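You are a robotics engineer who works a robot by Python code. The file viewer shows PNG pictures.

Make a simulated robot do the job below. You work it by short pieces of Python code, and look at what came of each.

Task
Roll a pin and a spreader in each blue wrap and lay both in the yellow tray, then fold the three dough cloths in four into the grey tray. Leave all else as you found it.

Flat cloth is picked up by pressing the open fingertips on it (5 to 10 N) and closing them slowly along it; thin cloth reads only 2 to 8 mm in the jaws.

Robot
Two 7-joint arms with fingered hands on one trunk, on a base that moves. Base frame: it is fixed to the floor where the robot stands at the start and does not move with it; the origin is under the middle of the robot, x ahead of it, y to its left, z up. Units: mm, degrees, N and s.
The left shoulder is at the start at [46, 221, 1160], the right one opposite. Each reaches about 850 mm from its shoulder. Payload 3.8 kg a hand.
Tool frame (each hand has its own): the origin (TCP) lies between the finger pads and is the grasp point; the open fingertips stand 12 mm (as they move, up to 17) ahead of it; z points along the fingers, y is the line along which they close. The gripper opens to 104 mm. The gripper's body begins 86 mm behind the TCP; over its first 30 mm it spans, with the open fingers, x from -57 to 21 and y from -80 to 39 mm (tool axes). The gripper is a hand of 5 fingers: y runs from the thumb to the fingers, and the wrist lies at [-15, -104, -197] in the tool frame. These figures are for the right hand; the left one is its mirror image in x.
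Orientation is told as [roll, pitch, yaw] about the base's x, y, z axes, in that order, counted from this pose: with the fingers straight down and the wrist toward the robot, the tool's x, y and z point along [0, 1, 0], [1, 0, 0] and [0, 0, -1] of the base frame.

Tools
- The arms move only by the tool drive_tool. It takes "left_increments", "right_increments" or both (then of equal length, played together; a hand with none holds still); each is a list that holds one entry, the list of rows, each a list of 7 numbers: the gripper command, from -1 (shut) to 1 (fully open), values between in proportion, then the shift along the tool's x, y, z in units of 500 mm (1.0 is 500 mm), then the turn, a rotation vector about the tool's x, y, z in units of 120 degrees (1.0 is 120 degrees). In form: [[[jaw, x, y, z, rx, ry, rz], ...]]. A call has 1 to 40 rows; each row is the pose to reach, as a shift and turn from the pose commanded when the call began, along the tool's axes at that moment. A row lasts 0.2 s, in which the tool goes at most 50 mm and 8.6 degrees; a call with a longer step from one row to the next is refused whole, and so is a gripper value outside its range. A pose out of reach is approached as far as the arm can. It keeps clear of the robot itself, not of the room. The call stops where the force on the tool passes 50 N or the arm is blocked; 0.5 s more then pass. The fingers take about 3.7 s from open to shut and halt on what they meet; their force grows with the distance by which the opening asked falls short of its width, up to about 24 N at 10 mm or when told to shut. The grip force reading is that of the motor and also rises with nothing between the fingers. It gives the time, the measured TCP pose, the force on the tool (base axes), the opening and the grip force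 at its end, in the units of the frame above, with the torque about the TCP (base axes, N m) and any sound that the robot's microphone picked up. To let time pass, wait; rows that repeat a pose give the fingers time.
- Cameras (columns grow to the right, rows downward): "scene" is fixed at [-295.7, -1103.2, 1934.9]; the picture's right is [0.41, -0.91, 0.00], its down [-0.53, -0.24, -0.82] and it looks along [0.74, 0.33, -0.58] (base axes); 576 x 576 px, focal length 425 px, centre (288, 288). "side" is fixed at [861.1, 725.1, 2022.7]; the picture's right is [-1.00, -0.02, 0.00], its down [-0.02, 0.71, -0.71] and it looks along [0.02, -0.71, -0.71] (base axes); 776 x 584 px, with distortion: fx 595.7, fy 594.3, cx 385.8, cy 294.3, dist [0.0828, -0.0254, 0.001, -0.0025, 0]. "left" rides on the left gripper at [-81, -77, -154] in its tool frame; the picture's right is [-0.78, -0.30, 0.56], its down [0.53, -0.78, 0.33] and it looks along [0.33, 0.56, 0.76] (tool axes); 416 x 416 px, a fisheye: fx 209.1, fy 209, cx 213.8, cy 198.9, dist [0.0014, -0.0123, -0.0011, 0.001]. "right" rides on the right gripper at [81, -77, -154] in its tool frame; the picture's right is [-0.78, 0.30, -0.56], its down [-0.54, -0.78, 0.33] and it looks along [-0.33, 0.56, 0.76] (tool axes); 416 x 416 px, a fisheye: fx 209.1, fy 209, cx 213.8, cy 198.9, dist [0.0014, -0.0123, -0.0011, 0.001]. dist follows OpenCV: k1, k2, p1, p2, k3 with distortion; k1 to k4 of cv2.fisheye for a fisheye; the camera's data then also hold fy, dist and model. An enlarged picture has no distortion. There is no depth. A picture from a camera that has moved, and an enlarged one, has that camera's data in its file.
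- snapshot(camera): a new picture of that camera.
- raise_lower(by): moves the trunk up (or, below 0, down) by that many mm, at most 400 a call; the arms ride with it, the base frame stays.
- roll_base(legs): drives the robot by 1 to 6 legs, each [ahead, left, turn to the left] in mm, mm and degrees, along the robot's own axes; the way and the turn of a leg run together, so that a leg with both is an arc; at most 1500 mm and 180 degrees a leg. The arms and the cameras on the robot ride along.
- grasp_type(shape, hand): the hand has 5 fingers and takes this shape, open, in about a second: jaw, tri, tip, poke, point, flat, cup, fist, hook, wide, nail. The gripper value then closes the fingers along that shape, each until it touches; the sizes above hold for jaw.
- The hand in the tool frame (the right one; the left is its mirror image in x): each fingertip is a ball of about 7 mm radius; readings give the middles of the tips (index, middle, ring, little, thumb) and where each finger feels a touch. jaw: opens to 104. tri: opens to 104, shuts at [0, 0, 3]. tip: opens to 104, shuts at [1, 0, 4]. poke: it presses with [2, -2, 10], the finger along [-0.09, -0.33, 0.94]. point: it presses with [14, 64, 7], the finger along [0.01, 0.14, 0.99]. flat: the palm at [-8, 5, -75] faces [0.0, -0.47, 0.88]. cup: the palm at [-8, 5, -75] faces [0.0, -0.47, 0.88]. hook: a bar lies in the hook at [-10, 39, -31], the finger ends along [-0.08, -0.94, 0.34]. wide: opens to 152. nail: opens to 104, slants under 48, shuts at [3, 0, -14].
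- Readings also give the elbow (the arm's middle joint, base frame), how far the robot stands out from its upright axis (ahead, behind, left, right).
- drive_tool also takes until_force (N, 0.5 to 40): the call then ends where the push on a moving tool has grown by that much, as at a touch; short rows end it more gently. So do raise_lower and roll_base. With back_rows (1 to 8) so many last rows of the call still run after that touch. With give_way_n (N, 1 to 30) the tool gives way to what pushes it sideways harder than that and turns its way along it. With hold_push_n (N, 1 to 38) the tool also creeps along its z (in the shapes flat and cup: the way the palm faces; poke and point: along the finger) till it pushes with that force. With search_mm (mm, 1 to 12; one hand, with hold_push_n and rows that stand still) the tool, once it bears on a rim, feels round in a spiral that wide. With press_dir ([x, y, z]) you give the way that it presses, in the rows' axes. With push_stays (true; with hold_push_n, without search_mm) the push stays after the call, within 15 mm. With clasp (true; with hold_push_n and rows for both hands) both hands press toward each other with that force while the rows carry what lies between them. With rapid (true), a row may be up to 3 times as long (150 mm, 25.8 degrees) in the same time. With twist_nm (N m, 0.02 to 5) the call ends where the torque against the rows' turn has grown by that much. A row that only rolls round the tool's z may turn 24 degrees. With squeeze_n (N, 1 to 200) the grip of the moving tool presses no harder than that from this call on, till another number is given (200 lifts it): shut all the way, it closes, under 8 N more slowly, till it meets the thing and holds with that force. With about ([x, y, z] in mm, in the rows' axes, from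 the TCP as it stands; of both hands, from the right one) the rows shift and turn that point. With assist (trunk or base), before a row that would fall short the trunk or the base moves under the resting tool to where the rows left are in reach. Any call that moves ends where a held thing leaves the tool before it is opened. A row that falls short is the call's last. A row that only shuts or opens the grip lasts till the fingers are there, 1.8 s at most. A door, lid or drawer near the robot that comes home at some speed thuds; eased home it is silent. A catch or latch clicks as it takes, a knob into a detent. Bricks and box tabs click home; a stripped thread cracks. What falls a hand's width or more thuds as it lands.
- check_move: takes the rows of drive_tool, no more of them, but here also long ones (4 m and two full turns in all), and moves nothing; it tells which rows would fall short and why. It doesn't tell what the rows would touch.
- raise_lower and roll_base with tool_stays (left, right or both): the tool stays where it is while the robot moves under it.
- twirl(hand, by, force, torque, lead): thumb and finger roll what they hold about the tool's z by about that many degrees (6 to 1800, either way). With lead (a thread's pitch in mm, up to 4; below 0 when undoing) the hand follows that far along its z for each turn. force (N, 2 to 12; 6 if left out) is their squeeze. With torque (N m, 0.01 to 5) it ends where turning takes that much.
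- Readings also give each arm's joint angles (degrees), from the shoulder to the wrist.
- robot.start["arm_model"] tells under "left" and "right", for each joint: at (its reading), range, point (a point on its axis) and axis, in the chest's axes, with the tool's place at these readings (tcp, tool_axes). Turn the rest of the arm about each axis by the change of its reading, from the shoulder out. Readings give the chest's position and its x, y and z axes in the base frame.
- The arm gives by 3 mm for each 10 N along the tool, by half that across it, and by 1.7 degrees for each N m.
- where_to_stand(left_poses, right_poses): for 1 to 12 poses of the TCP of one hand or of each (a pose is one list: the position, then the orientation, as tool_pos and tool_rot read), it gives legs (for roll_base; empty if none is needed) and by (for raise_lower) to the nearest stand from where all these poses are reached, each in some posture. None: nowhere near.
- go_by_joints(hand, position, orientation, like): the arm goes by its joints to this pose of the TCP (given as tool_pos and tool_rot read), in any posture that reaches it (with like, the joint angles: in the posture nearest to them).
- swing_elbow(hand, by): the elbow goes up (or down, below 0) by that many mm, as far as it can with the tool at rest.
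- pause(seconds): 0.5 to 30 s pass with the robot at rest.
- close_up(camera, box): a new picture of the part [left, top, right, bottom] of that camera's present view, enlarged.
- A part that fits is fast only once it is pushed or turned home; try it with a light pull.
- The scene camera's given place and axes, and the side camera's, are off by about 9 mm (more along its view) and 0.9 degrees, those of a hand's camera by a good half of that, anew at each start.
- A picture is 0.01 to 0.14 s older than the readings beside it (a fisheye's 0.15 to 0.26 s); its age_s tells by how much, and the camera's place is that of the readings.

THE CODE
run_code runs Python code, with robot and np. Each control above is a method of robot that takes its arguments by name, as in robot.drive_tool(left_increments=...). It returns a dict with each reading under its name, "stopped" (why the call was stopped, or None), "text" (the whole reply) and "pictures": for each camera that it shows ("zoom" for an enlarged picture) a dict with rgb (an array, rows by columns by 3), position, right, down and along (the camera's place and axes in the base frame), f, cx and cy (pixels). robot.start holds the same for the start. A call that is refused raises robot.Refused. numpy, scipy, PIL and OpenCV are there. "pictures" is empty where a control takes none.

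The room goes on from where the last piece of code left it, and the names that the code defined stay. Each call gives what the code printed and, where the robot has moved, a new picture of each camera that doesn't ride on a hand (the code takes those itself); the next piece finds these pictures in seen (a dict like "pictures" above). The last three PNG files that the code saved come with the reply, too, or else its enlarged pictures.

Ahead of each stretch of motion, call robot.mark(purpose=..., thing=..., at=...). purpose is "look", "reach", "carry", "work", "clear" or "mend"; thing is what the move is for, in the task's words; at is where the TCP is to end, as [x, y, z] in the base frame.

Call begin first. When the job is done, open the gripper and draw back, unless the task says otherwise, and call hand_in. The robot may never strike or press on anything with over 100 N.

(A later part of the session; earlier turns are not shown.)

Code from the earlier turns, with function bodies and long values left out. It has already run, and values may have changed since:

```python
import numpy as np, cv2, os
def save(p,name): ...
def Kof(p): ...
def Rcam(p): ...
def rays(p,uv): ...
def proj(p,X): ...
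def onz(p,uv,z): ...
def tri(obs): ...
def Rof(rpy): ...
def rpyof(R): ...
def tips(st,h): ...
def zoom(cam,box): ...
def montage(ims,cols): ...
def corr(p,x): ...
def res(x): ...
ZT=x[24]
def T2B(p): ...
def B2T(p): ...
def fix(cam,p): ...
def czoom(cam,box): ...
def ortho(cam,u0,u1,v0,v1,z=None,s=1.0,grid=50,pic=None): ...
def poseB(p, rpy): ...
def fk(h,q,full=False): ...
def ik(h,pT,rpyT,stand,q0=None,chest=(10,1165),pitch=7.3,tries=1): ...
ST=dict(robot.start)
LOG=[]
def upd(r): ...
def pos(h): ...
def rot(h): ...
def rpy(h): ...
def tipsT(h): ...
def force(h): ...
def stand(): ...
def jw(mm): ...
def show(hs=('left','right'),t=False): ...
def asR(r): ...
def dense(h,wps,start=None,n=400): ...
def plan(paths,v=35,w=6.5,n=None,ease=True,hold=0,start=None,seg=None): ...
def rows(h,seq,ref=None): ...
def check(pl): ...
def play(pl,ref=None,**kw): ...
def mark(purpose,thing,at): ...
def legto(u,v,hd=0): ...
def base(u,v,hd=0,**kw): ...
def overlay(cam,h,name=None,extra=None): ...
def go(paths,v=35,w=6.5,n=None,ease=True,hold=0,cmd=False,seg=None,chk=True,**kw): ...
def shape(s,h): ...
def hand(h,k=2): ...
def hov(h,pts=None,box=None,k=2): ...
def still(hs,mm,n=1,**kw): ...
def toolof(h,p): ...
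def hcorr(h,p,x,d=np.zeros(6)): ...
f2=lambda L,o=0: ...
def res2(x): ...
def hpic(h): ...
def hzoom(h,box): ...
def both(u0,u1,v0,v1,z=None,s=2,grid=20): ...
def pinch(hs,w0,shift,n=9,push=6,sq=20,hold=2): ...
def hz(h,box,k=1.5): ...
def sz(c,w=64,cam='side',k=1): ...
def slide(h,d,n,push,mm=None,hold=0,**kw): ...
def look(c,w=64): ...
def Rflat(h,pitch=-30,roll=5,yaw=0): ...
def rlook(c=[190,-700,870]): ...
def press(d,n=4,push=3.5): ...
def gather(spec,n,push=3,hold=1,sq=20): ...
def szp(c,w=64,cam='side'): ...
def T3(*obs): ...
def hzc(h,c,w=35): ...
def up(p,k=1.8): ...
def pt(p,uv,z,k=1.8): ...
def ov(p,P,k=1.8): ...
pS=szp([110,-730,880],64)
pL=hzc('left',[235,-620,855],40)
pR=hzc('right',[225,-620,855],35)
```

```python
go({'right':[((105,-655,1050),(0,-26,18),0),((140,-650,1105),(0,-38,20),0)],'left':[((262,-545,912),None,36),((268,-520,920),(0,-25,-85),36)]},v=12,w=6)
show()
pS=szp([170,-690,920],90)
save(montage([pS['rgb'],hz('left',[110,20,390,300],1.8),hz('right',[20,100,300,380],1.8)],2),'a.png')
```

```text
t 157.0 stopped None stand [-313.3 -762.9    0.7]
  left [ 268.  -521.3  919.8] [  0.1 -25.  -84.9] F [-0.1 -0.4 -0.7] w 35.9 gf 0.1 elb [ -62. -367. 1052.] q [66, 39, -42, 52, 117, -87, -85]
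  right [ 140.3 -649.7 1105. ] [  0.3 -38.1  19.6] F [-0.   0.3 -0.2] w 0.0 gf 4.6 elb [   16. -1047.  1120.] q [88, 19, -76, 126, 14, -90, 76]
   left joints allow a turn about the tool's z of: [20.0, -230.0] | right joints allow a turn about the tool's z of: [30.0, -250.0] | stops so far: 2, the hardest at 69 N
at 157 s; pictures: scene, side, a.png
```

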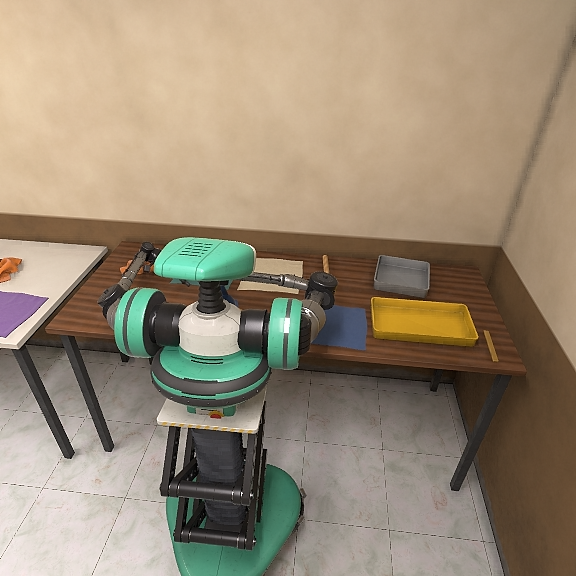

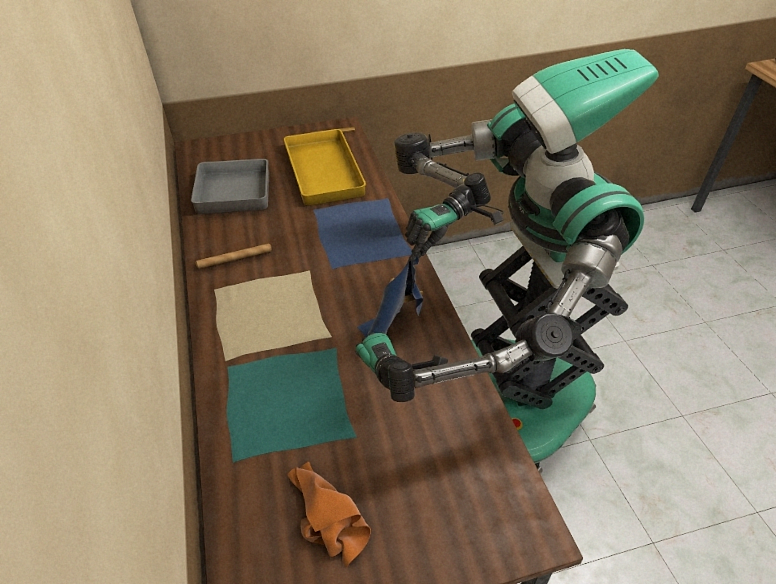

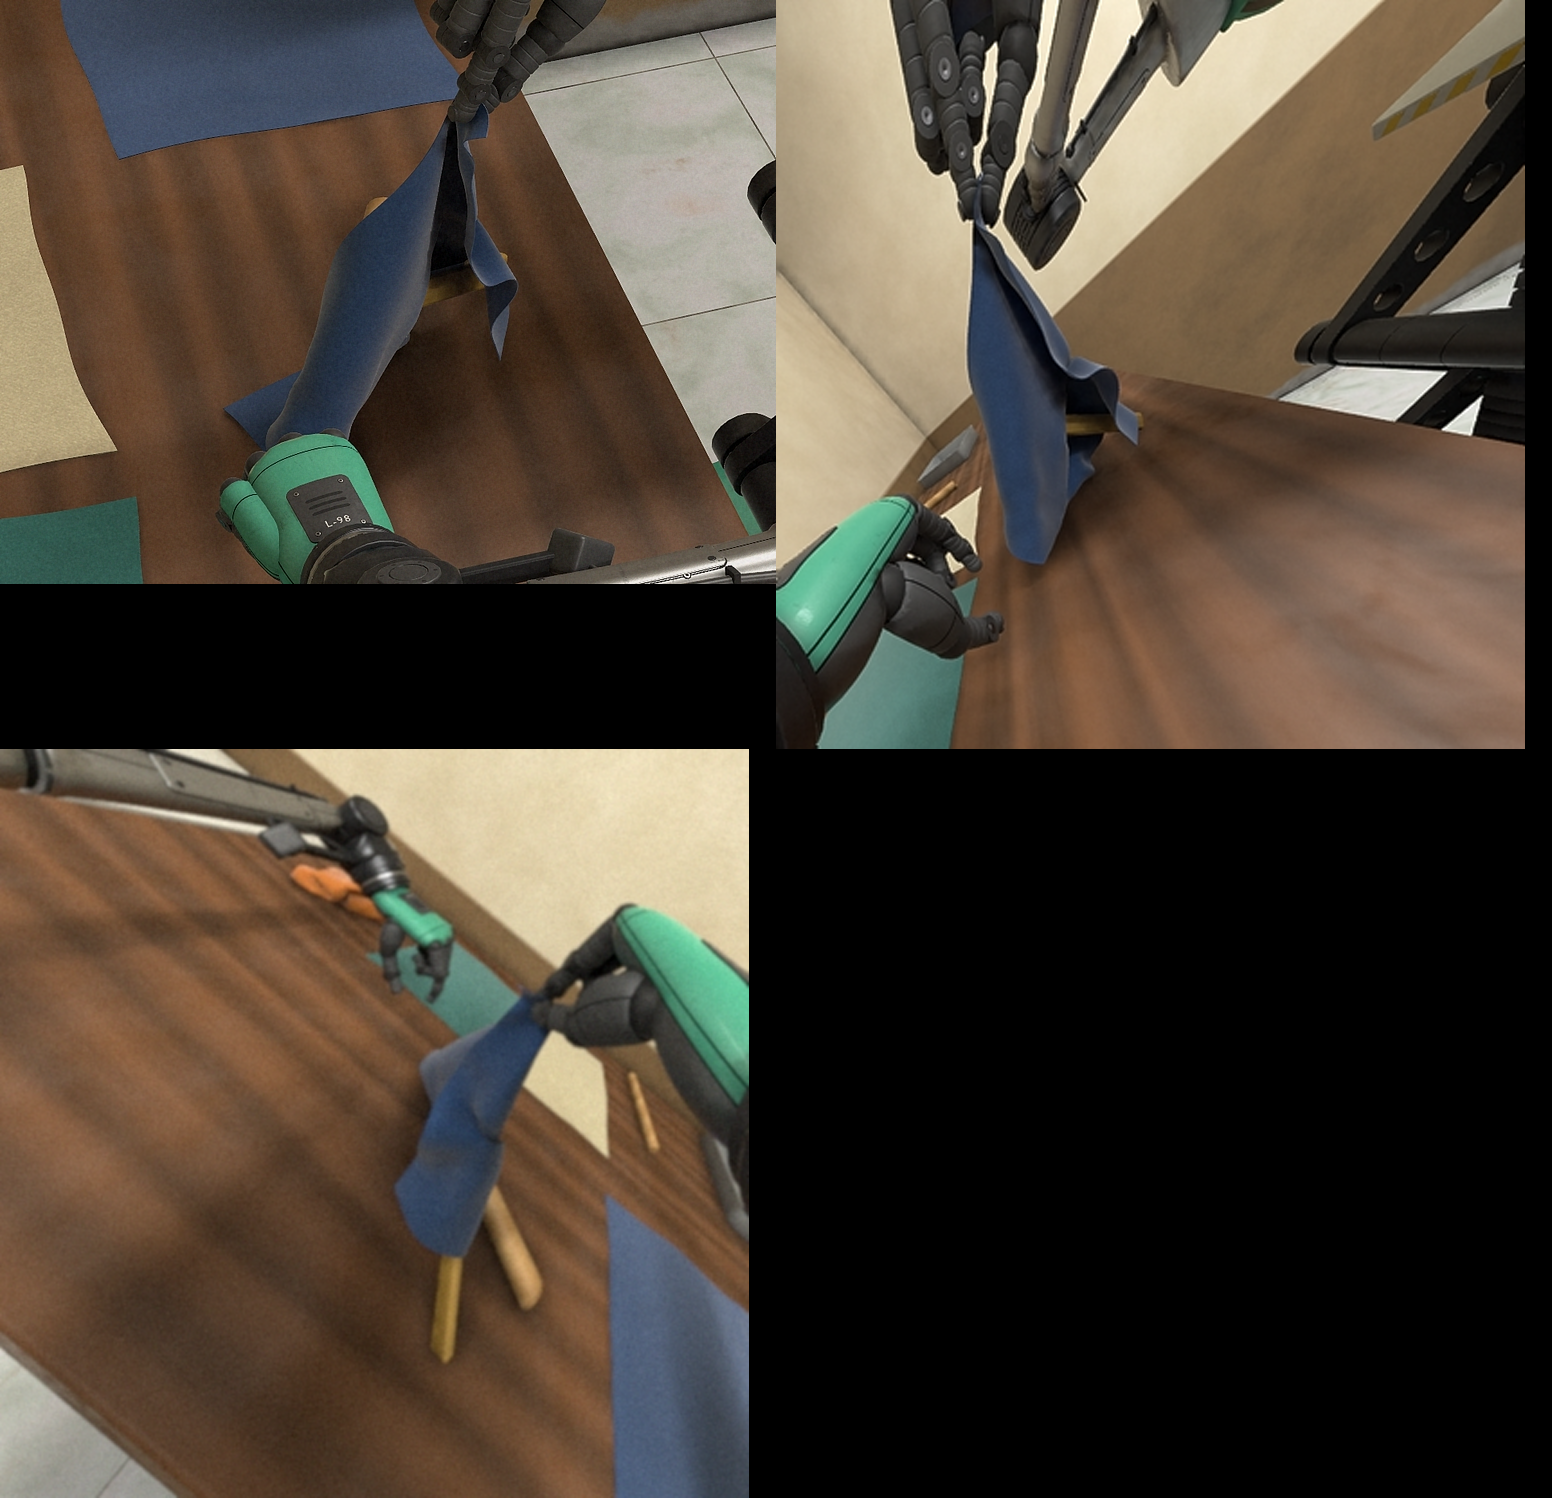

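```python
pS=szp([170,-690,900],64); pR=hzc('right',[140,-720,880],50); pL=hzc('left',[170,-670,890],42); pL2=hzc('left',[230,-610,870],42)
save(montage([pS['rgb'],up(pR),up(pL),up(pL2)],2),'a.png')
```

```text
at 159 s; pictures: a.png
```

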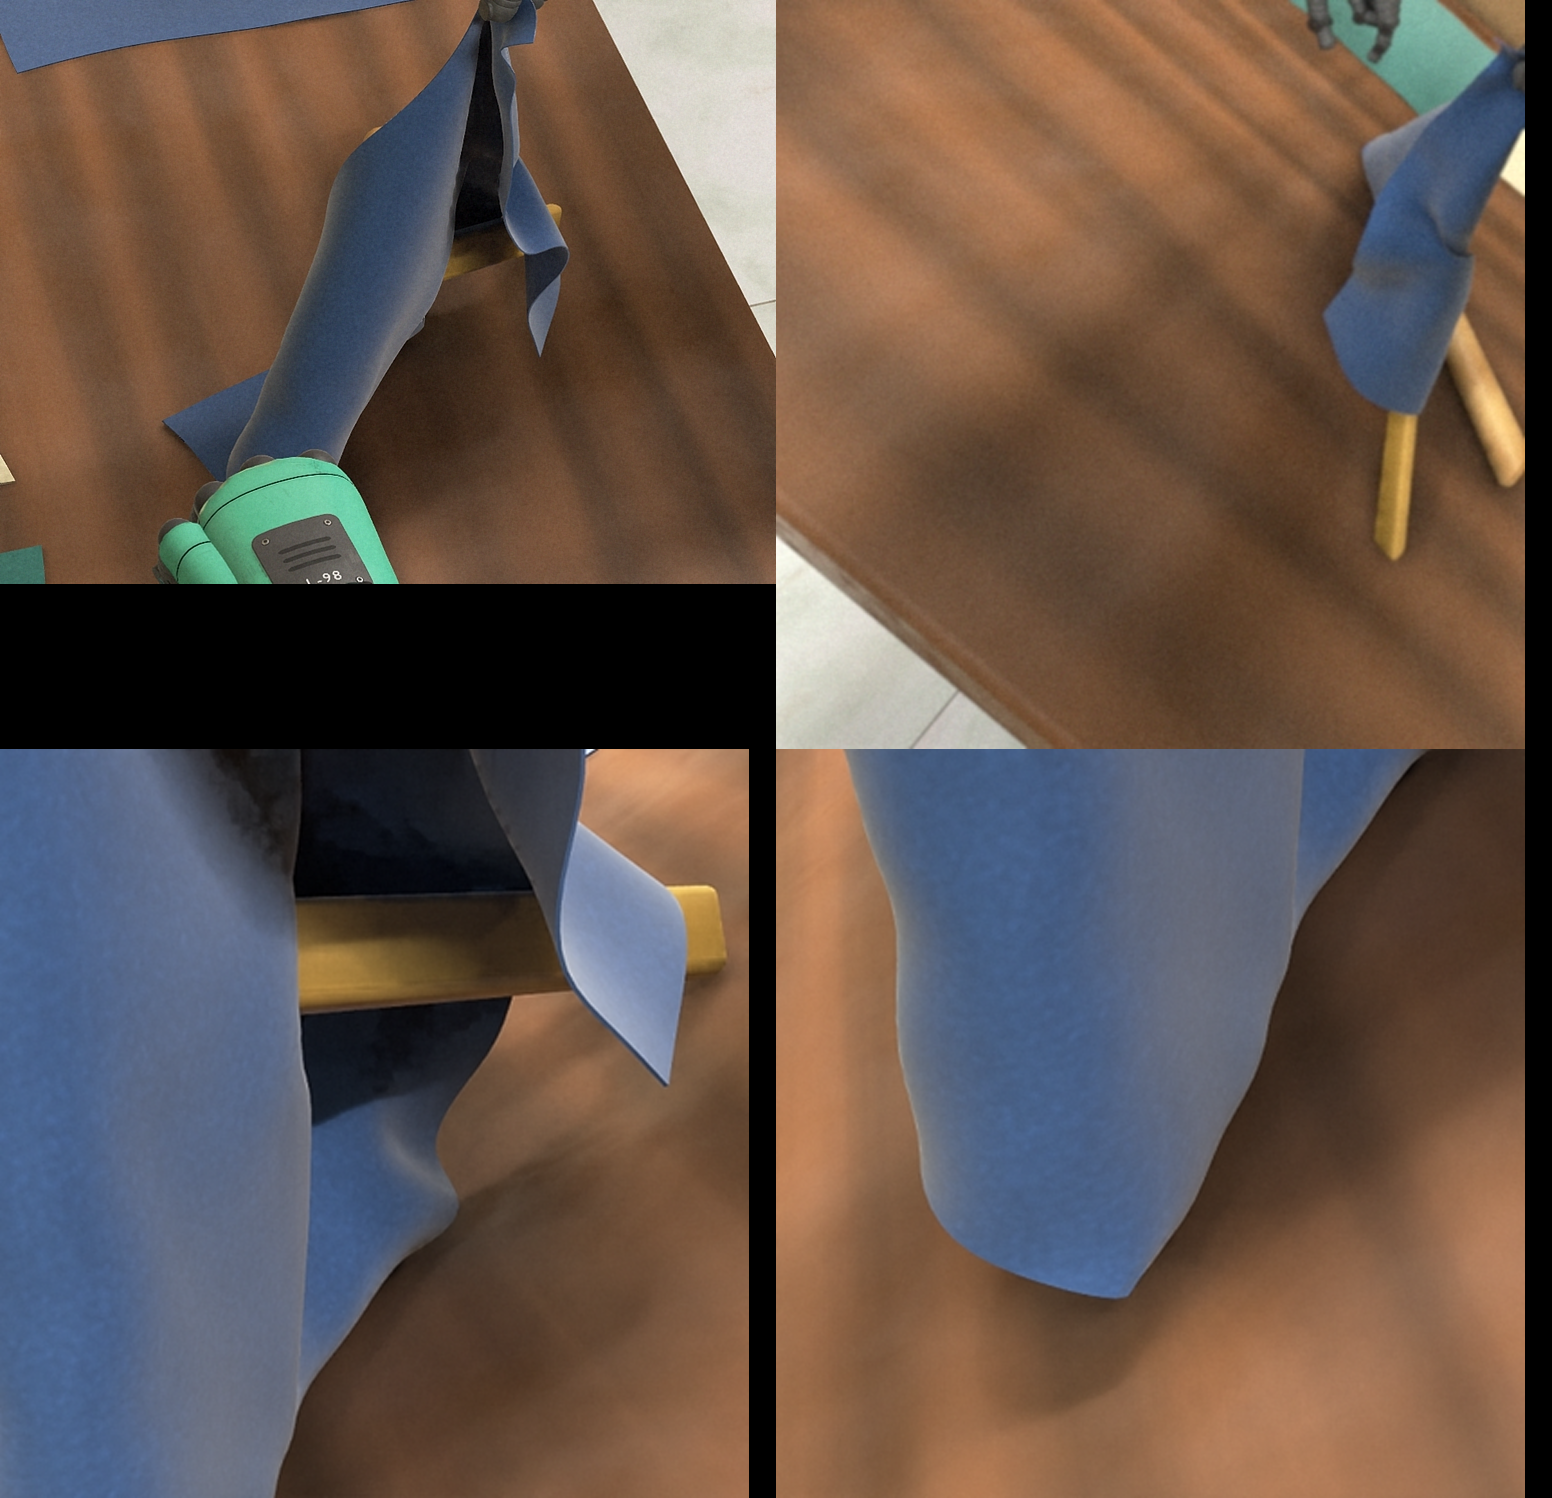

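```python
go({'right':[((175,-640,1165),(0,-50,20),0)]},v=9,w=4)
show(['right'])
pS=szp([190,-690,930],90)
save(montage([pS['rgb'],hz('left',[110,20,390,300],1.8),up(hzc('right',[170,-720,880],55))],2),'a.png')
```

```text
t 160.9 stopped None stand [-313.3 -762.9    0.7]
  right [ 174.6 -639.8 1165.2] [ -0.5 -50.   20.5] F [ 0.2  0.4 -0.2] w 0.0 gf 4.9 elb [   18. -1047.  1138.] q [92, 19, -76, 122, 6, -84, 76]
   right joints allow a turn about the tool's z of: [60.0, -250.0] | stops so far: 2, the hardest at 69 N
at 162 s; pictures: scene, side, a.png
```

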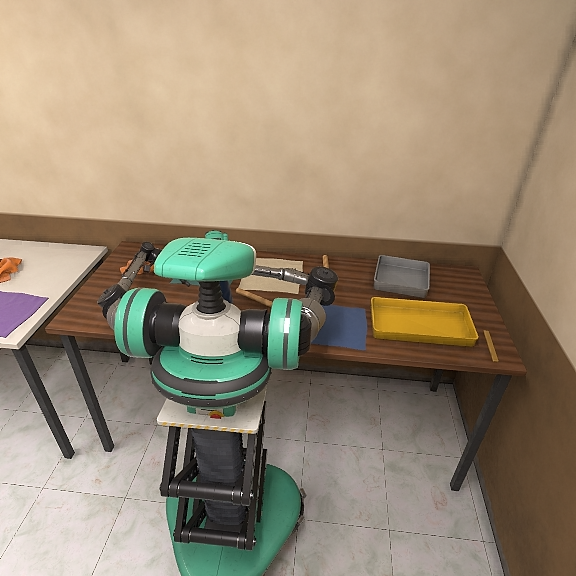

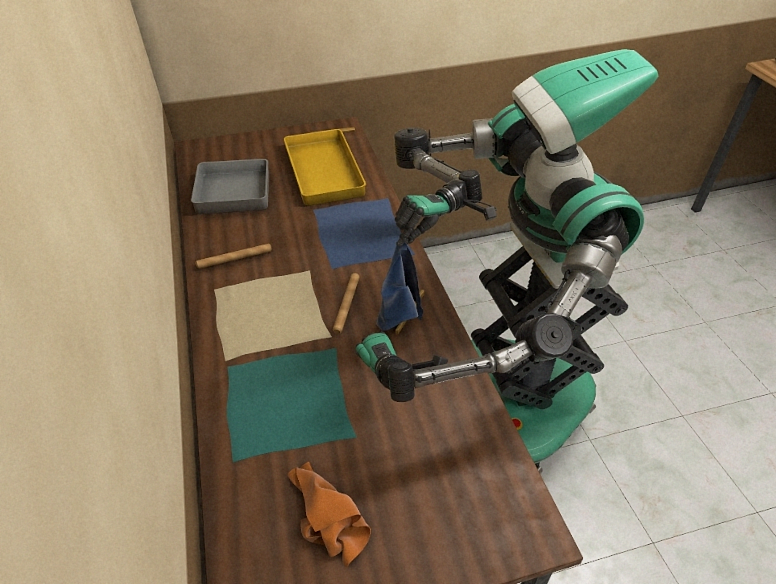

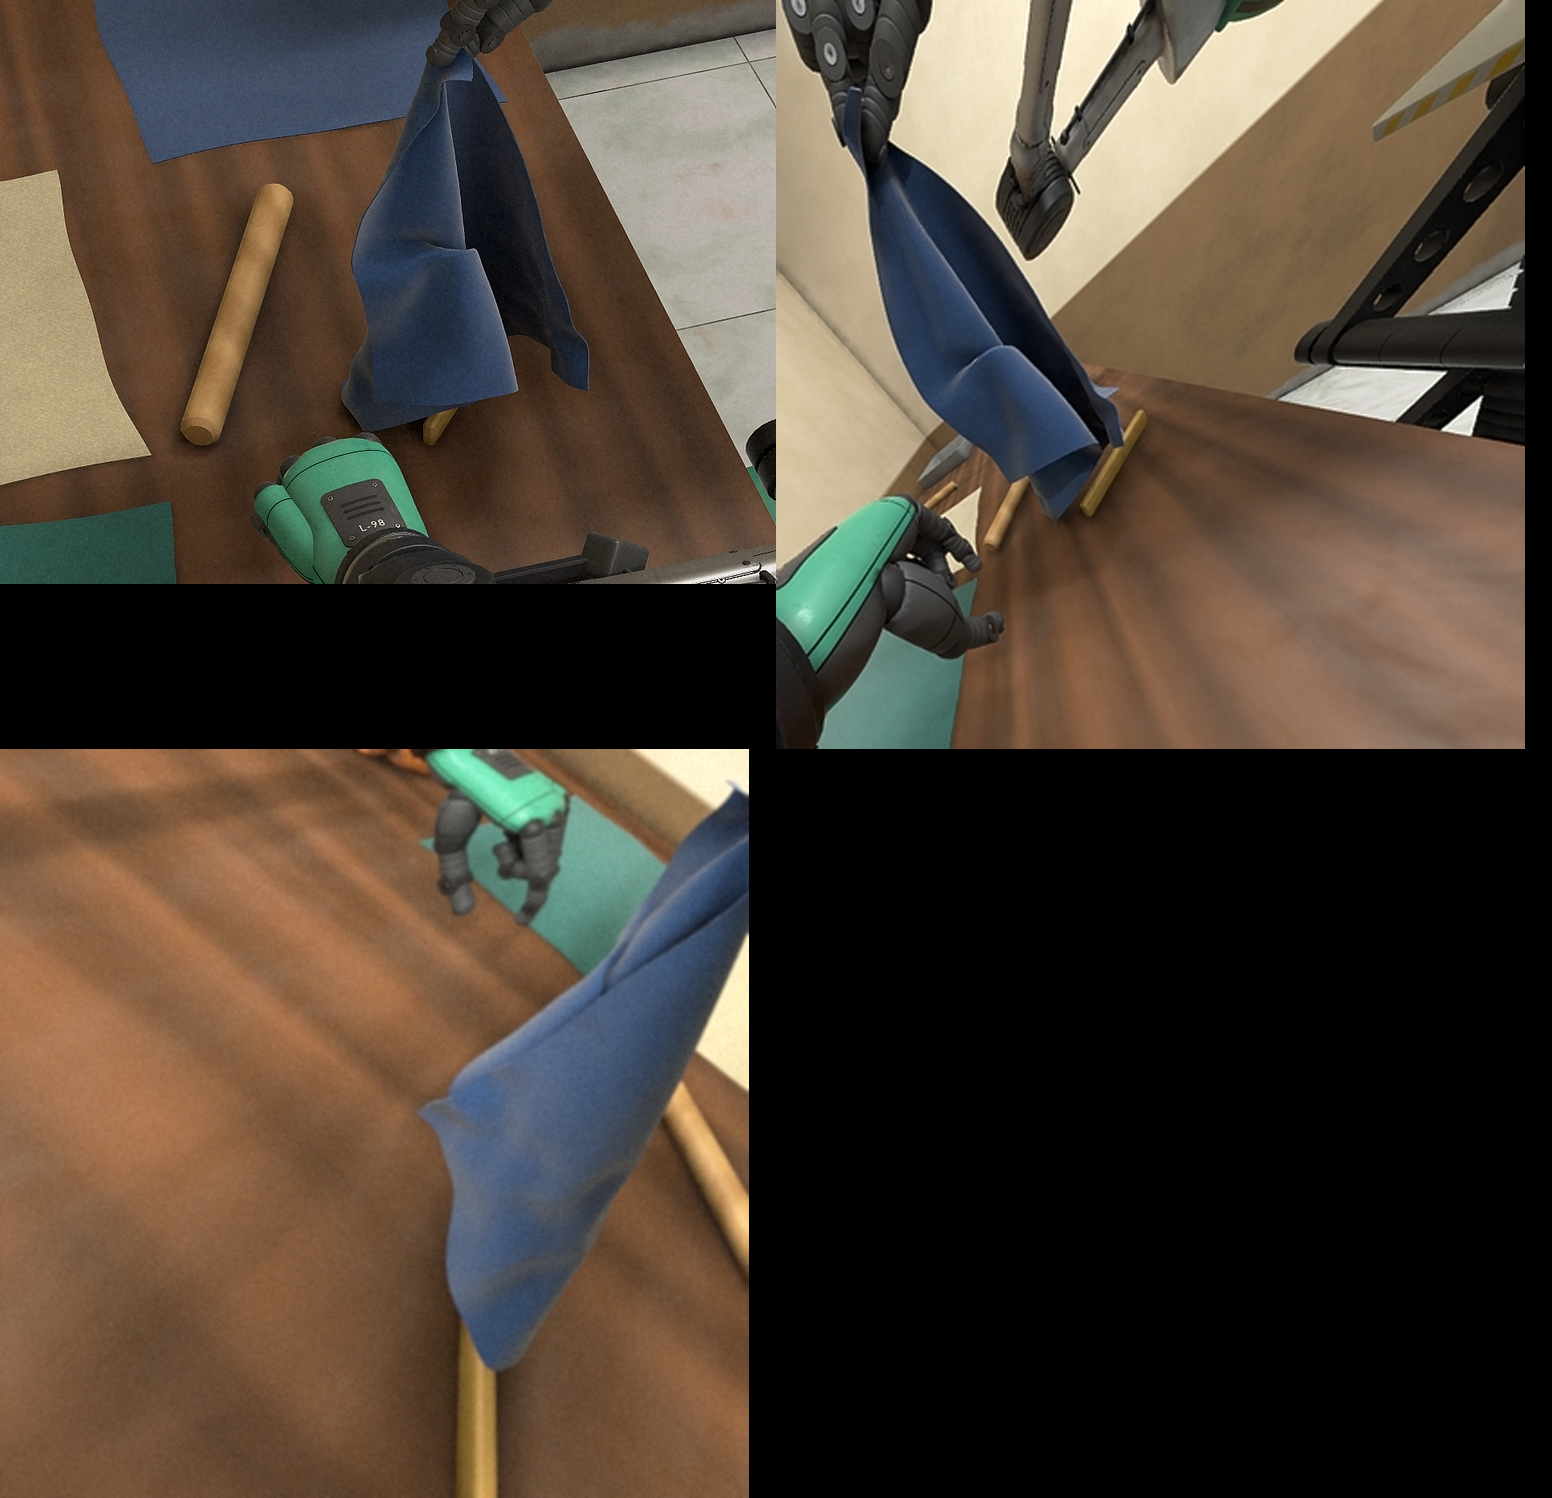

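```python
pS=szp([170,-640,960],64); pR=hzc('right',[150,-640,930],45); pL=hzc('left',[170,-630,940],55)
save(montage([pS['rgb'],up(pR),up(pL),sz([170,-640,960],48,'scene')],2),'a.png')
```

```text
at 164 s; pictures: a.png
```

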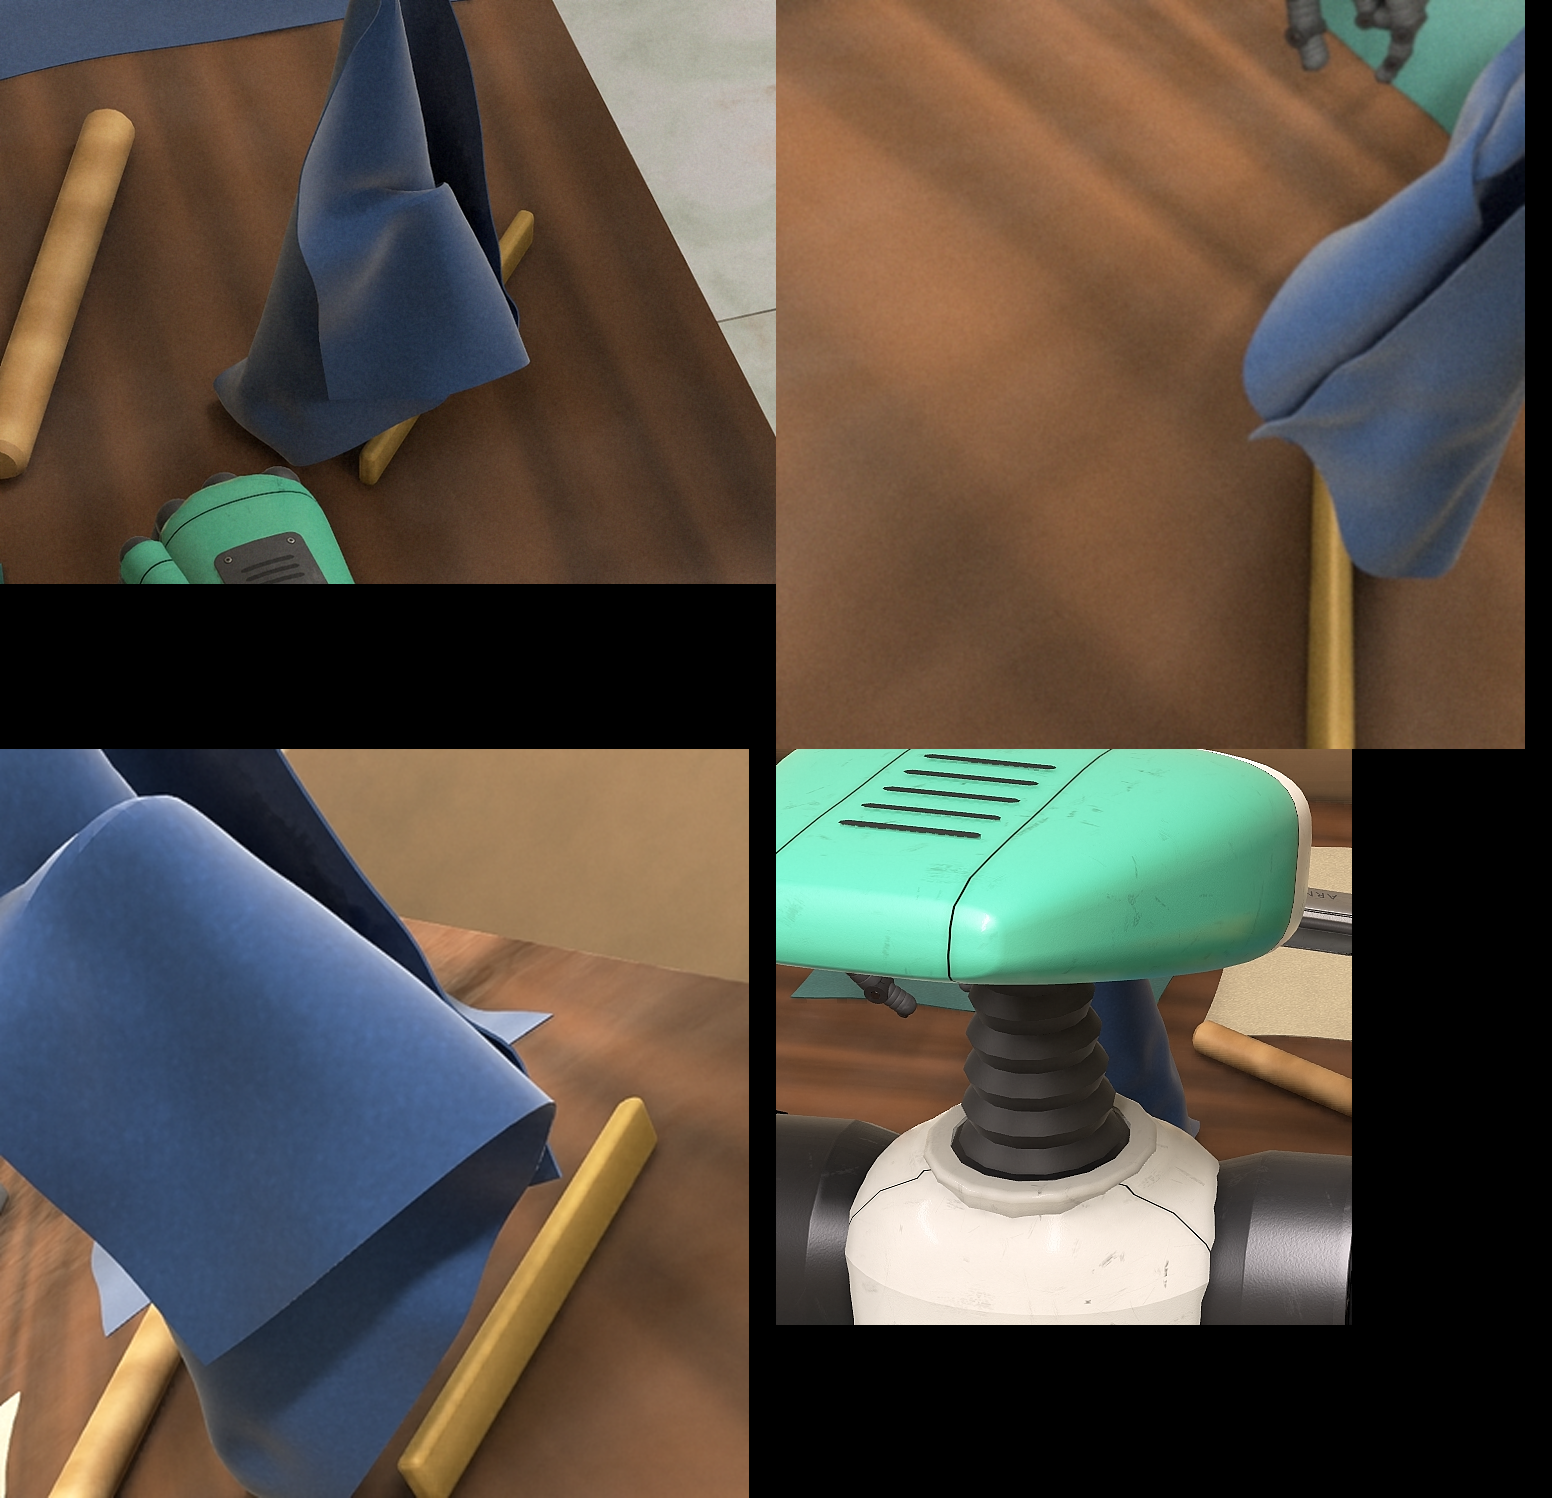

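```python
upd(robot.pause(seconds=3))
pS=szp([170,-640,960],64); pR=hzc('right',[150,-640,930],45); pL=hzc('left',[170,-630,940],55)
save(montage([pS['rgb'],up(pR),up(pL),ortho('side',0,400,-1000,-500,z=ZT+10,s=1.5,grid=50)],2),'a.png')
```

```text
at 167 s; pictures: scene, side, a.png
```

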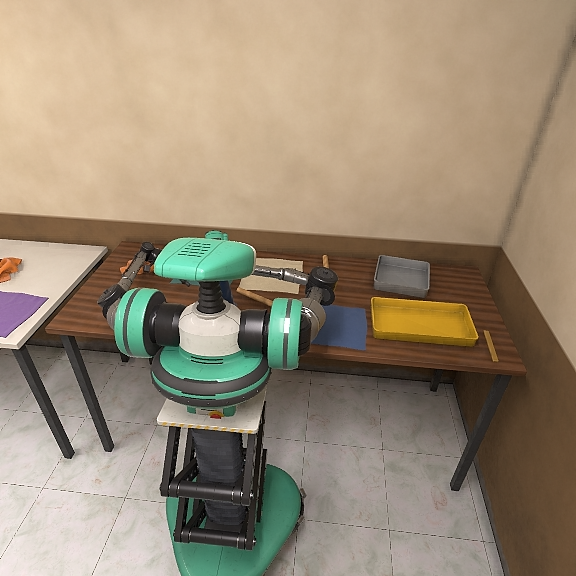

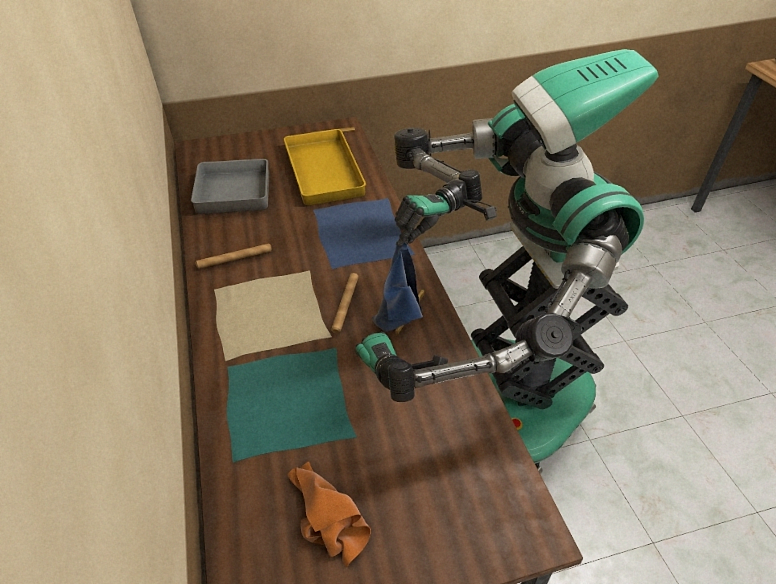

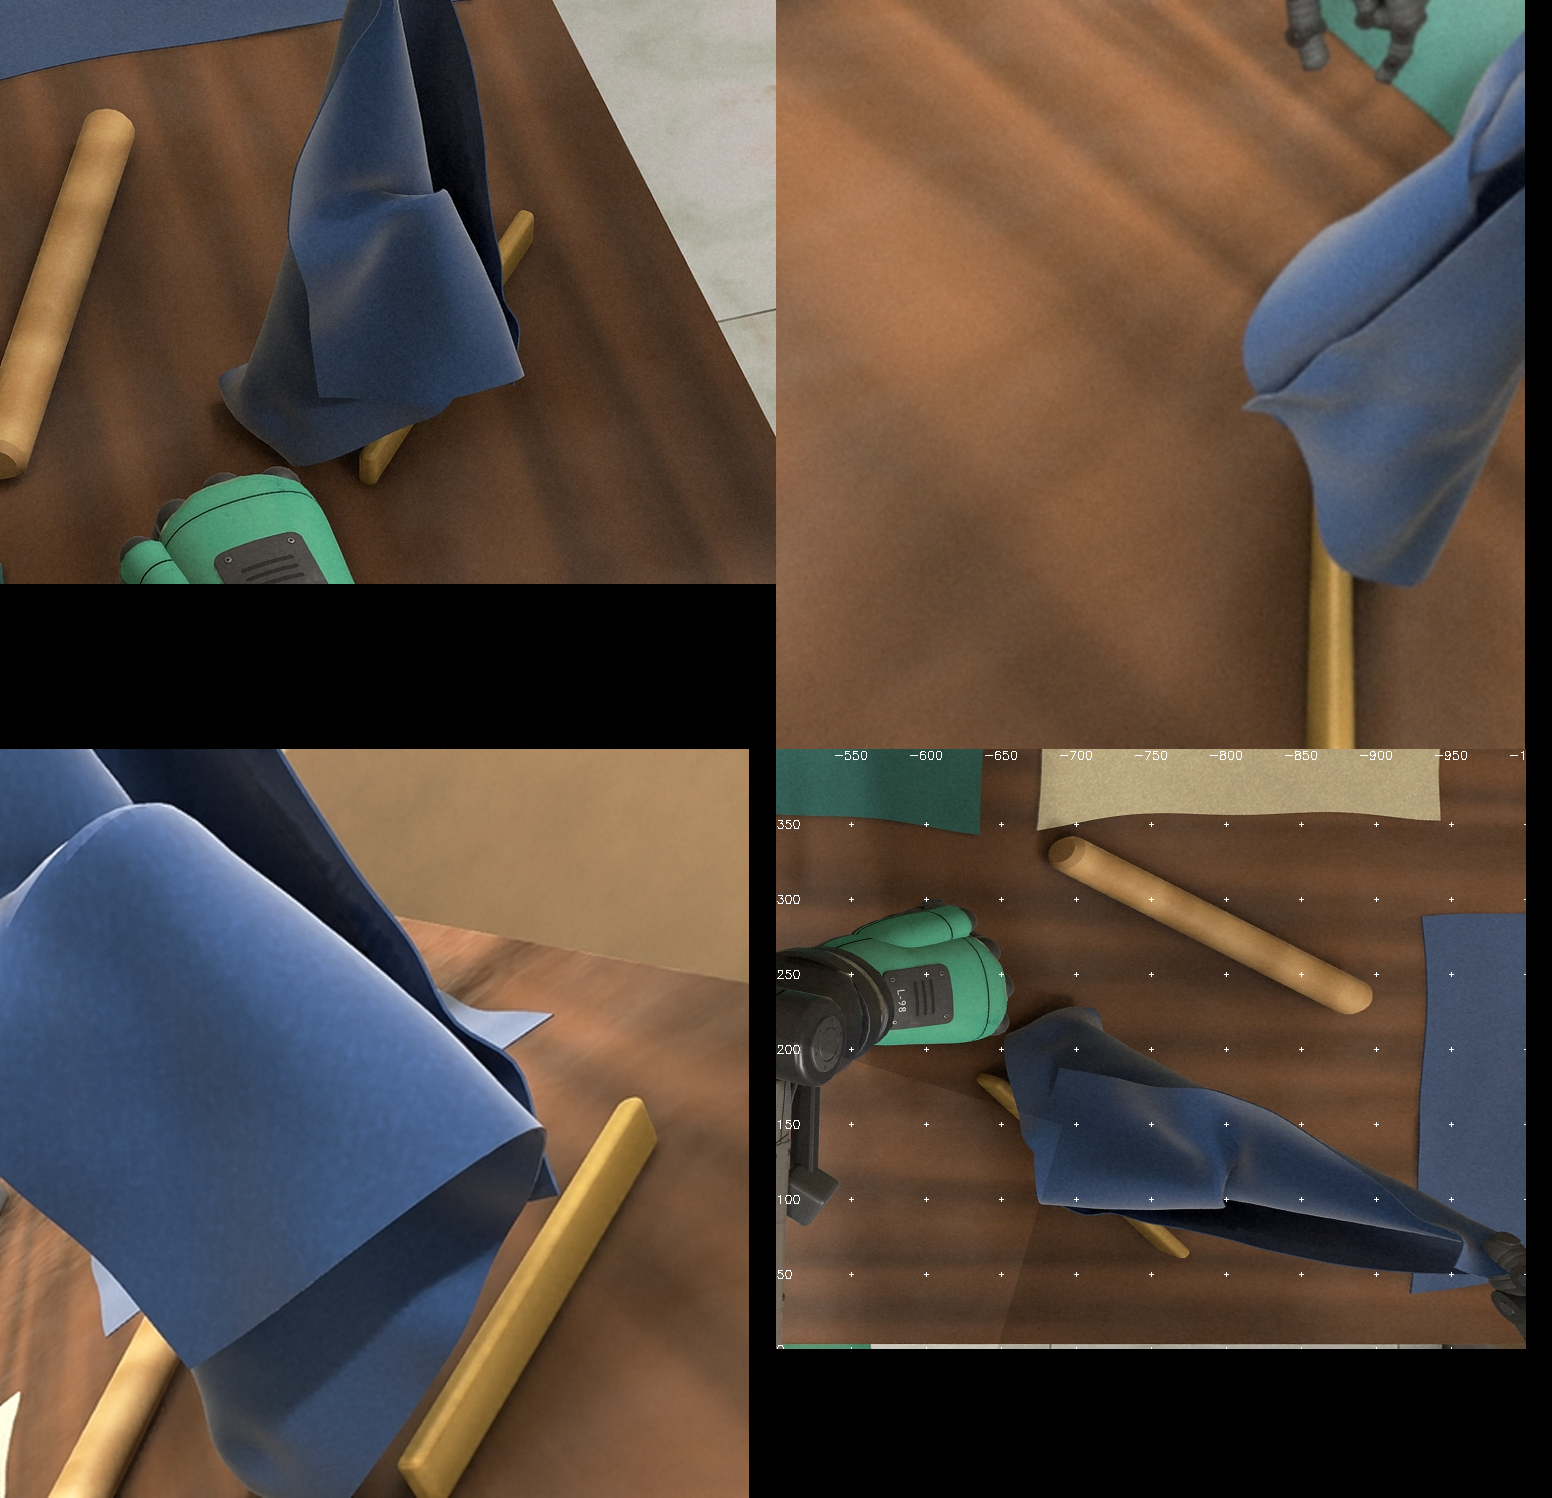

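```python
print(B2T(pS['position']).round(0),B2T(pL['position']).round(0))
print('C2',T3((pS,(319,396),1),(pL,(192,619),1.8)))
print('fold',T3((pS,(524,376),1),(pL,(543,380),1.8)), T3((pS,(524,376),1),(pL,(543,380),1.8),(pR,(470,370),1.8)))
print('pleat',T3((pS,(444,189),1),(pL,(165,54),1.8)))
print('C4',T3((pS,(515,384),1),(pL,(557,447),1.8),(pR,(466,408),1.8)))
print('edge',T3((pS,(310,300),1),(pL,(60,480),1.8)))
print('spr',T3((pS,(362,460),1),(pL,(400,712),1.8)),T3((pS,(524,211),1),(pL,(628,349),1.8)))
```

```text
[ 487.  348. 2024.] [ 177. -391. 1027.]
C2 (array([ 208., -621.,   87.]), [1.3, 1.3])
fold (array([ 127., -602.,   93.]), [1.9, 1.9]) (array([ 129., -601.,   96.]), [3.5, 2.0, 4.0])
pleat (array([ 153., -634.,  178.]), [1.9, 1.9])
C4 (array([ 129., -609.,   80.]), [4.0, 3.6, 3.9])
edge (array([ 212., -630.,  132.]), [4.8, 4.8])
spr (array([ 182., -642.,   17.]), [0.1, 0.1]) (array([  63., -775.,    9.]), [0.1, 0.1])
at 167 s; pictures: none, as the robot has not moved
```

```python
def Rax(y,z):
    y=np.array(y,float); y/=np.linalg.norm(y); z=np.array(z,float); z=z-y*(z@y); z/=np.linalg.norm(z); return np.c_[np.cross(y,z),y,z]
print(Rof((0,0,0)))
Rg=Rax((-0.2,-0.98,0.15),(-0.6,0.05,-0.8))
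print(ik('left',(200,-620,941),Rg,stand(),q0=np.array(ST['left_joint angles']),tries=3))
Rg2=Rax((-0.2,-0.98,0.25),(-0.5,-0.1,-0.86))
print(ik('left',(200,-620,941),Rg2,stand(),q0=np.array(ST['left_joint angles']),tries=3))
print(check(plan({'left':[((275,-590,950),Rg2,40),((240,-626,955),Rg2,40),((200,-620,941),Rg2,40)]})))
print(check(plan({'left':[((275,-590,950),Rg,40),((240,-626,955),Rg,40),((200,-620,941),Rg,40)]})))
```

```text
[[ 0.  1.  0.]
 [ 1.  0.  0.]
 [ 0.  0. -1.]]
(np.float64(4.4), array([  95.,   12., -118.,   22.,  161., -112.,  -79.]), array([  23., -505., 1134.]))
(np.float64(0.0), array([  80.,   21.,  -60.,   38.,  116., -112.,  -71.]), array([   6., -459., 1088.]))
left hand would fall short: row 4, 5, 6, 7, 8, 9 (row 4: the arm is stretched; short by 10.0 mm and 5.0 degrees; another posture of the arm reaches the last pose; with assist the robot looks for a place from which the rows are in reach)
left fingertips at the last pose, as now bent (base frame): [[867.0, -311.0, 944.0], [895.0, -271.0, 977.0], [912.0, -266.0, 975.0], [926.0, -263.0, 975.0], [862.0, -262.0, 932.0]]
left hand would fall short: row 4, 5, 6, 7, 8, 9, 10, 11, 12 (row 4: the arm is stretched; short by 7.0 mm and 5.0 degrees; the last pose is in reach with the trunk moved by -150.0 mm; with assist the robot looks for a place from which the rows are in reach)
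left fingertips at the last pose, as now bent (base frame): [[866.0, -311.0, 942.0], [900.0, -275.0, 973.0], [918.0, -269.0, 969.0], [931.0, -267.0, 967.0], [862.0, -262.0, 935.0]]
at 167 s; pictures: scene, side
```

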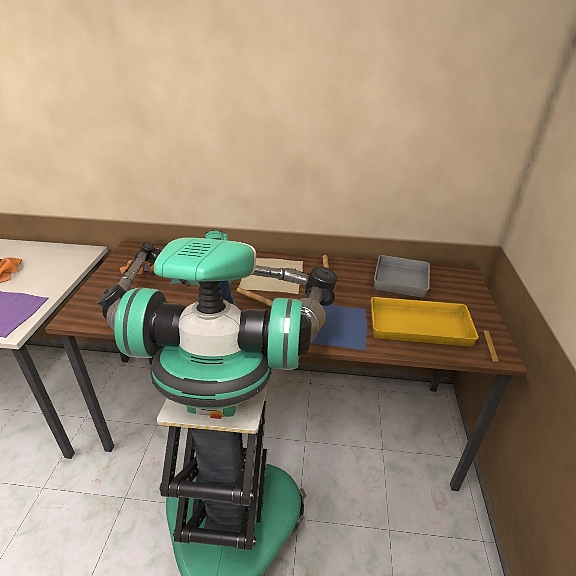

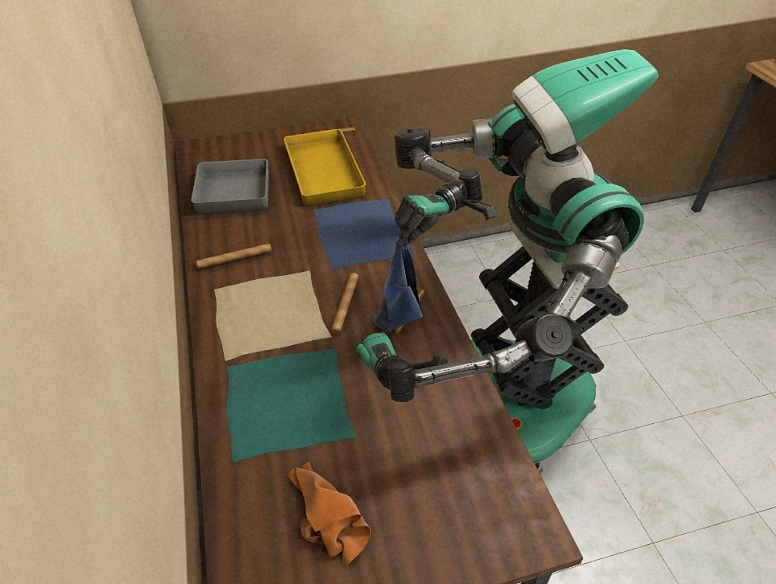

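```python
Rg=Rax((0.87,-0.48,0),(-0.37,-0.67,-0.64))
mark('mend','blue wrap (second corner)',(175,-590,970))
go({'right':[((185,-640,1195),(0,-50,88),0)],'left':[((205,-510,1000),Rg,44)]},v=20,w=4.5)
upd(robot.pause(seconds=3))
show()
pS=szp([170,-620,990],64); pR=hzc('right',[170,-620,970],45); pL=hzc('left',[170,-610,970],55)
save(montage([pS['rgb'],up(pR),up(pL)],2),'a.png')
```

```text
t 174.5 stopped None stand [-313.3 -762.9    0.7]
  left [ 204.7 -509.5  999.4] [-50.    0.  -28.8] F [-0.3 -0.7 -0.2] w 42.9 gf 0.0 elb [-136. -293. 1083.] q [61, 61, -47, 79, 126, -73, -7]
  right [ 184.5 -640.1 1195.1] [  0.6 -50.   87.5] F [ 0.1  0.8 -0.3] w 0.0 gf 4.7 elb [  -39. -1081.  1316.] q [136, 25, -128, 90, 50, 41, 69]
   left_mean force: [-0.14, -0.76, -0.29] | right_mean force: [-0.23, 0.84, -0.25] | stops so far: 2, the hardest at 69 N
at 174 s; pictures: scene, side, a.png
```

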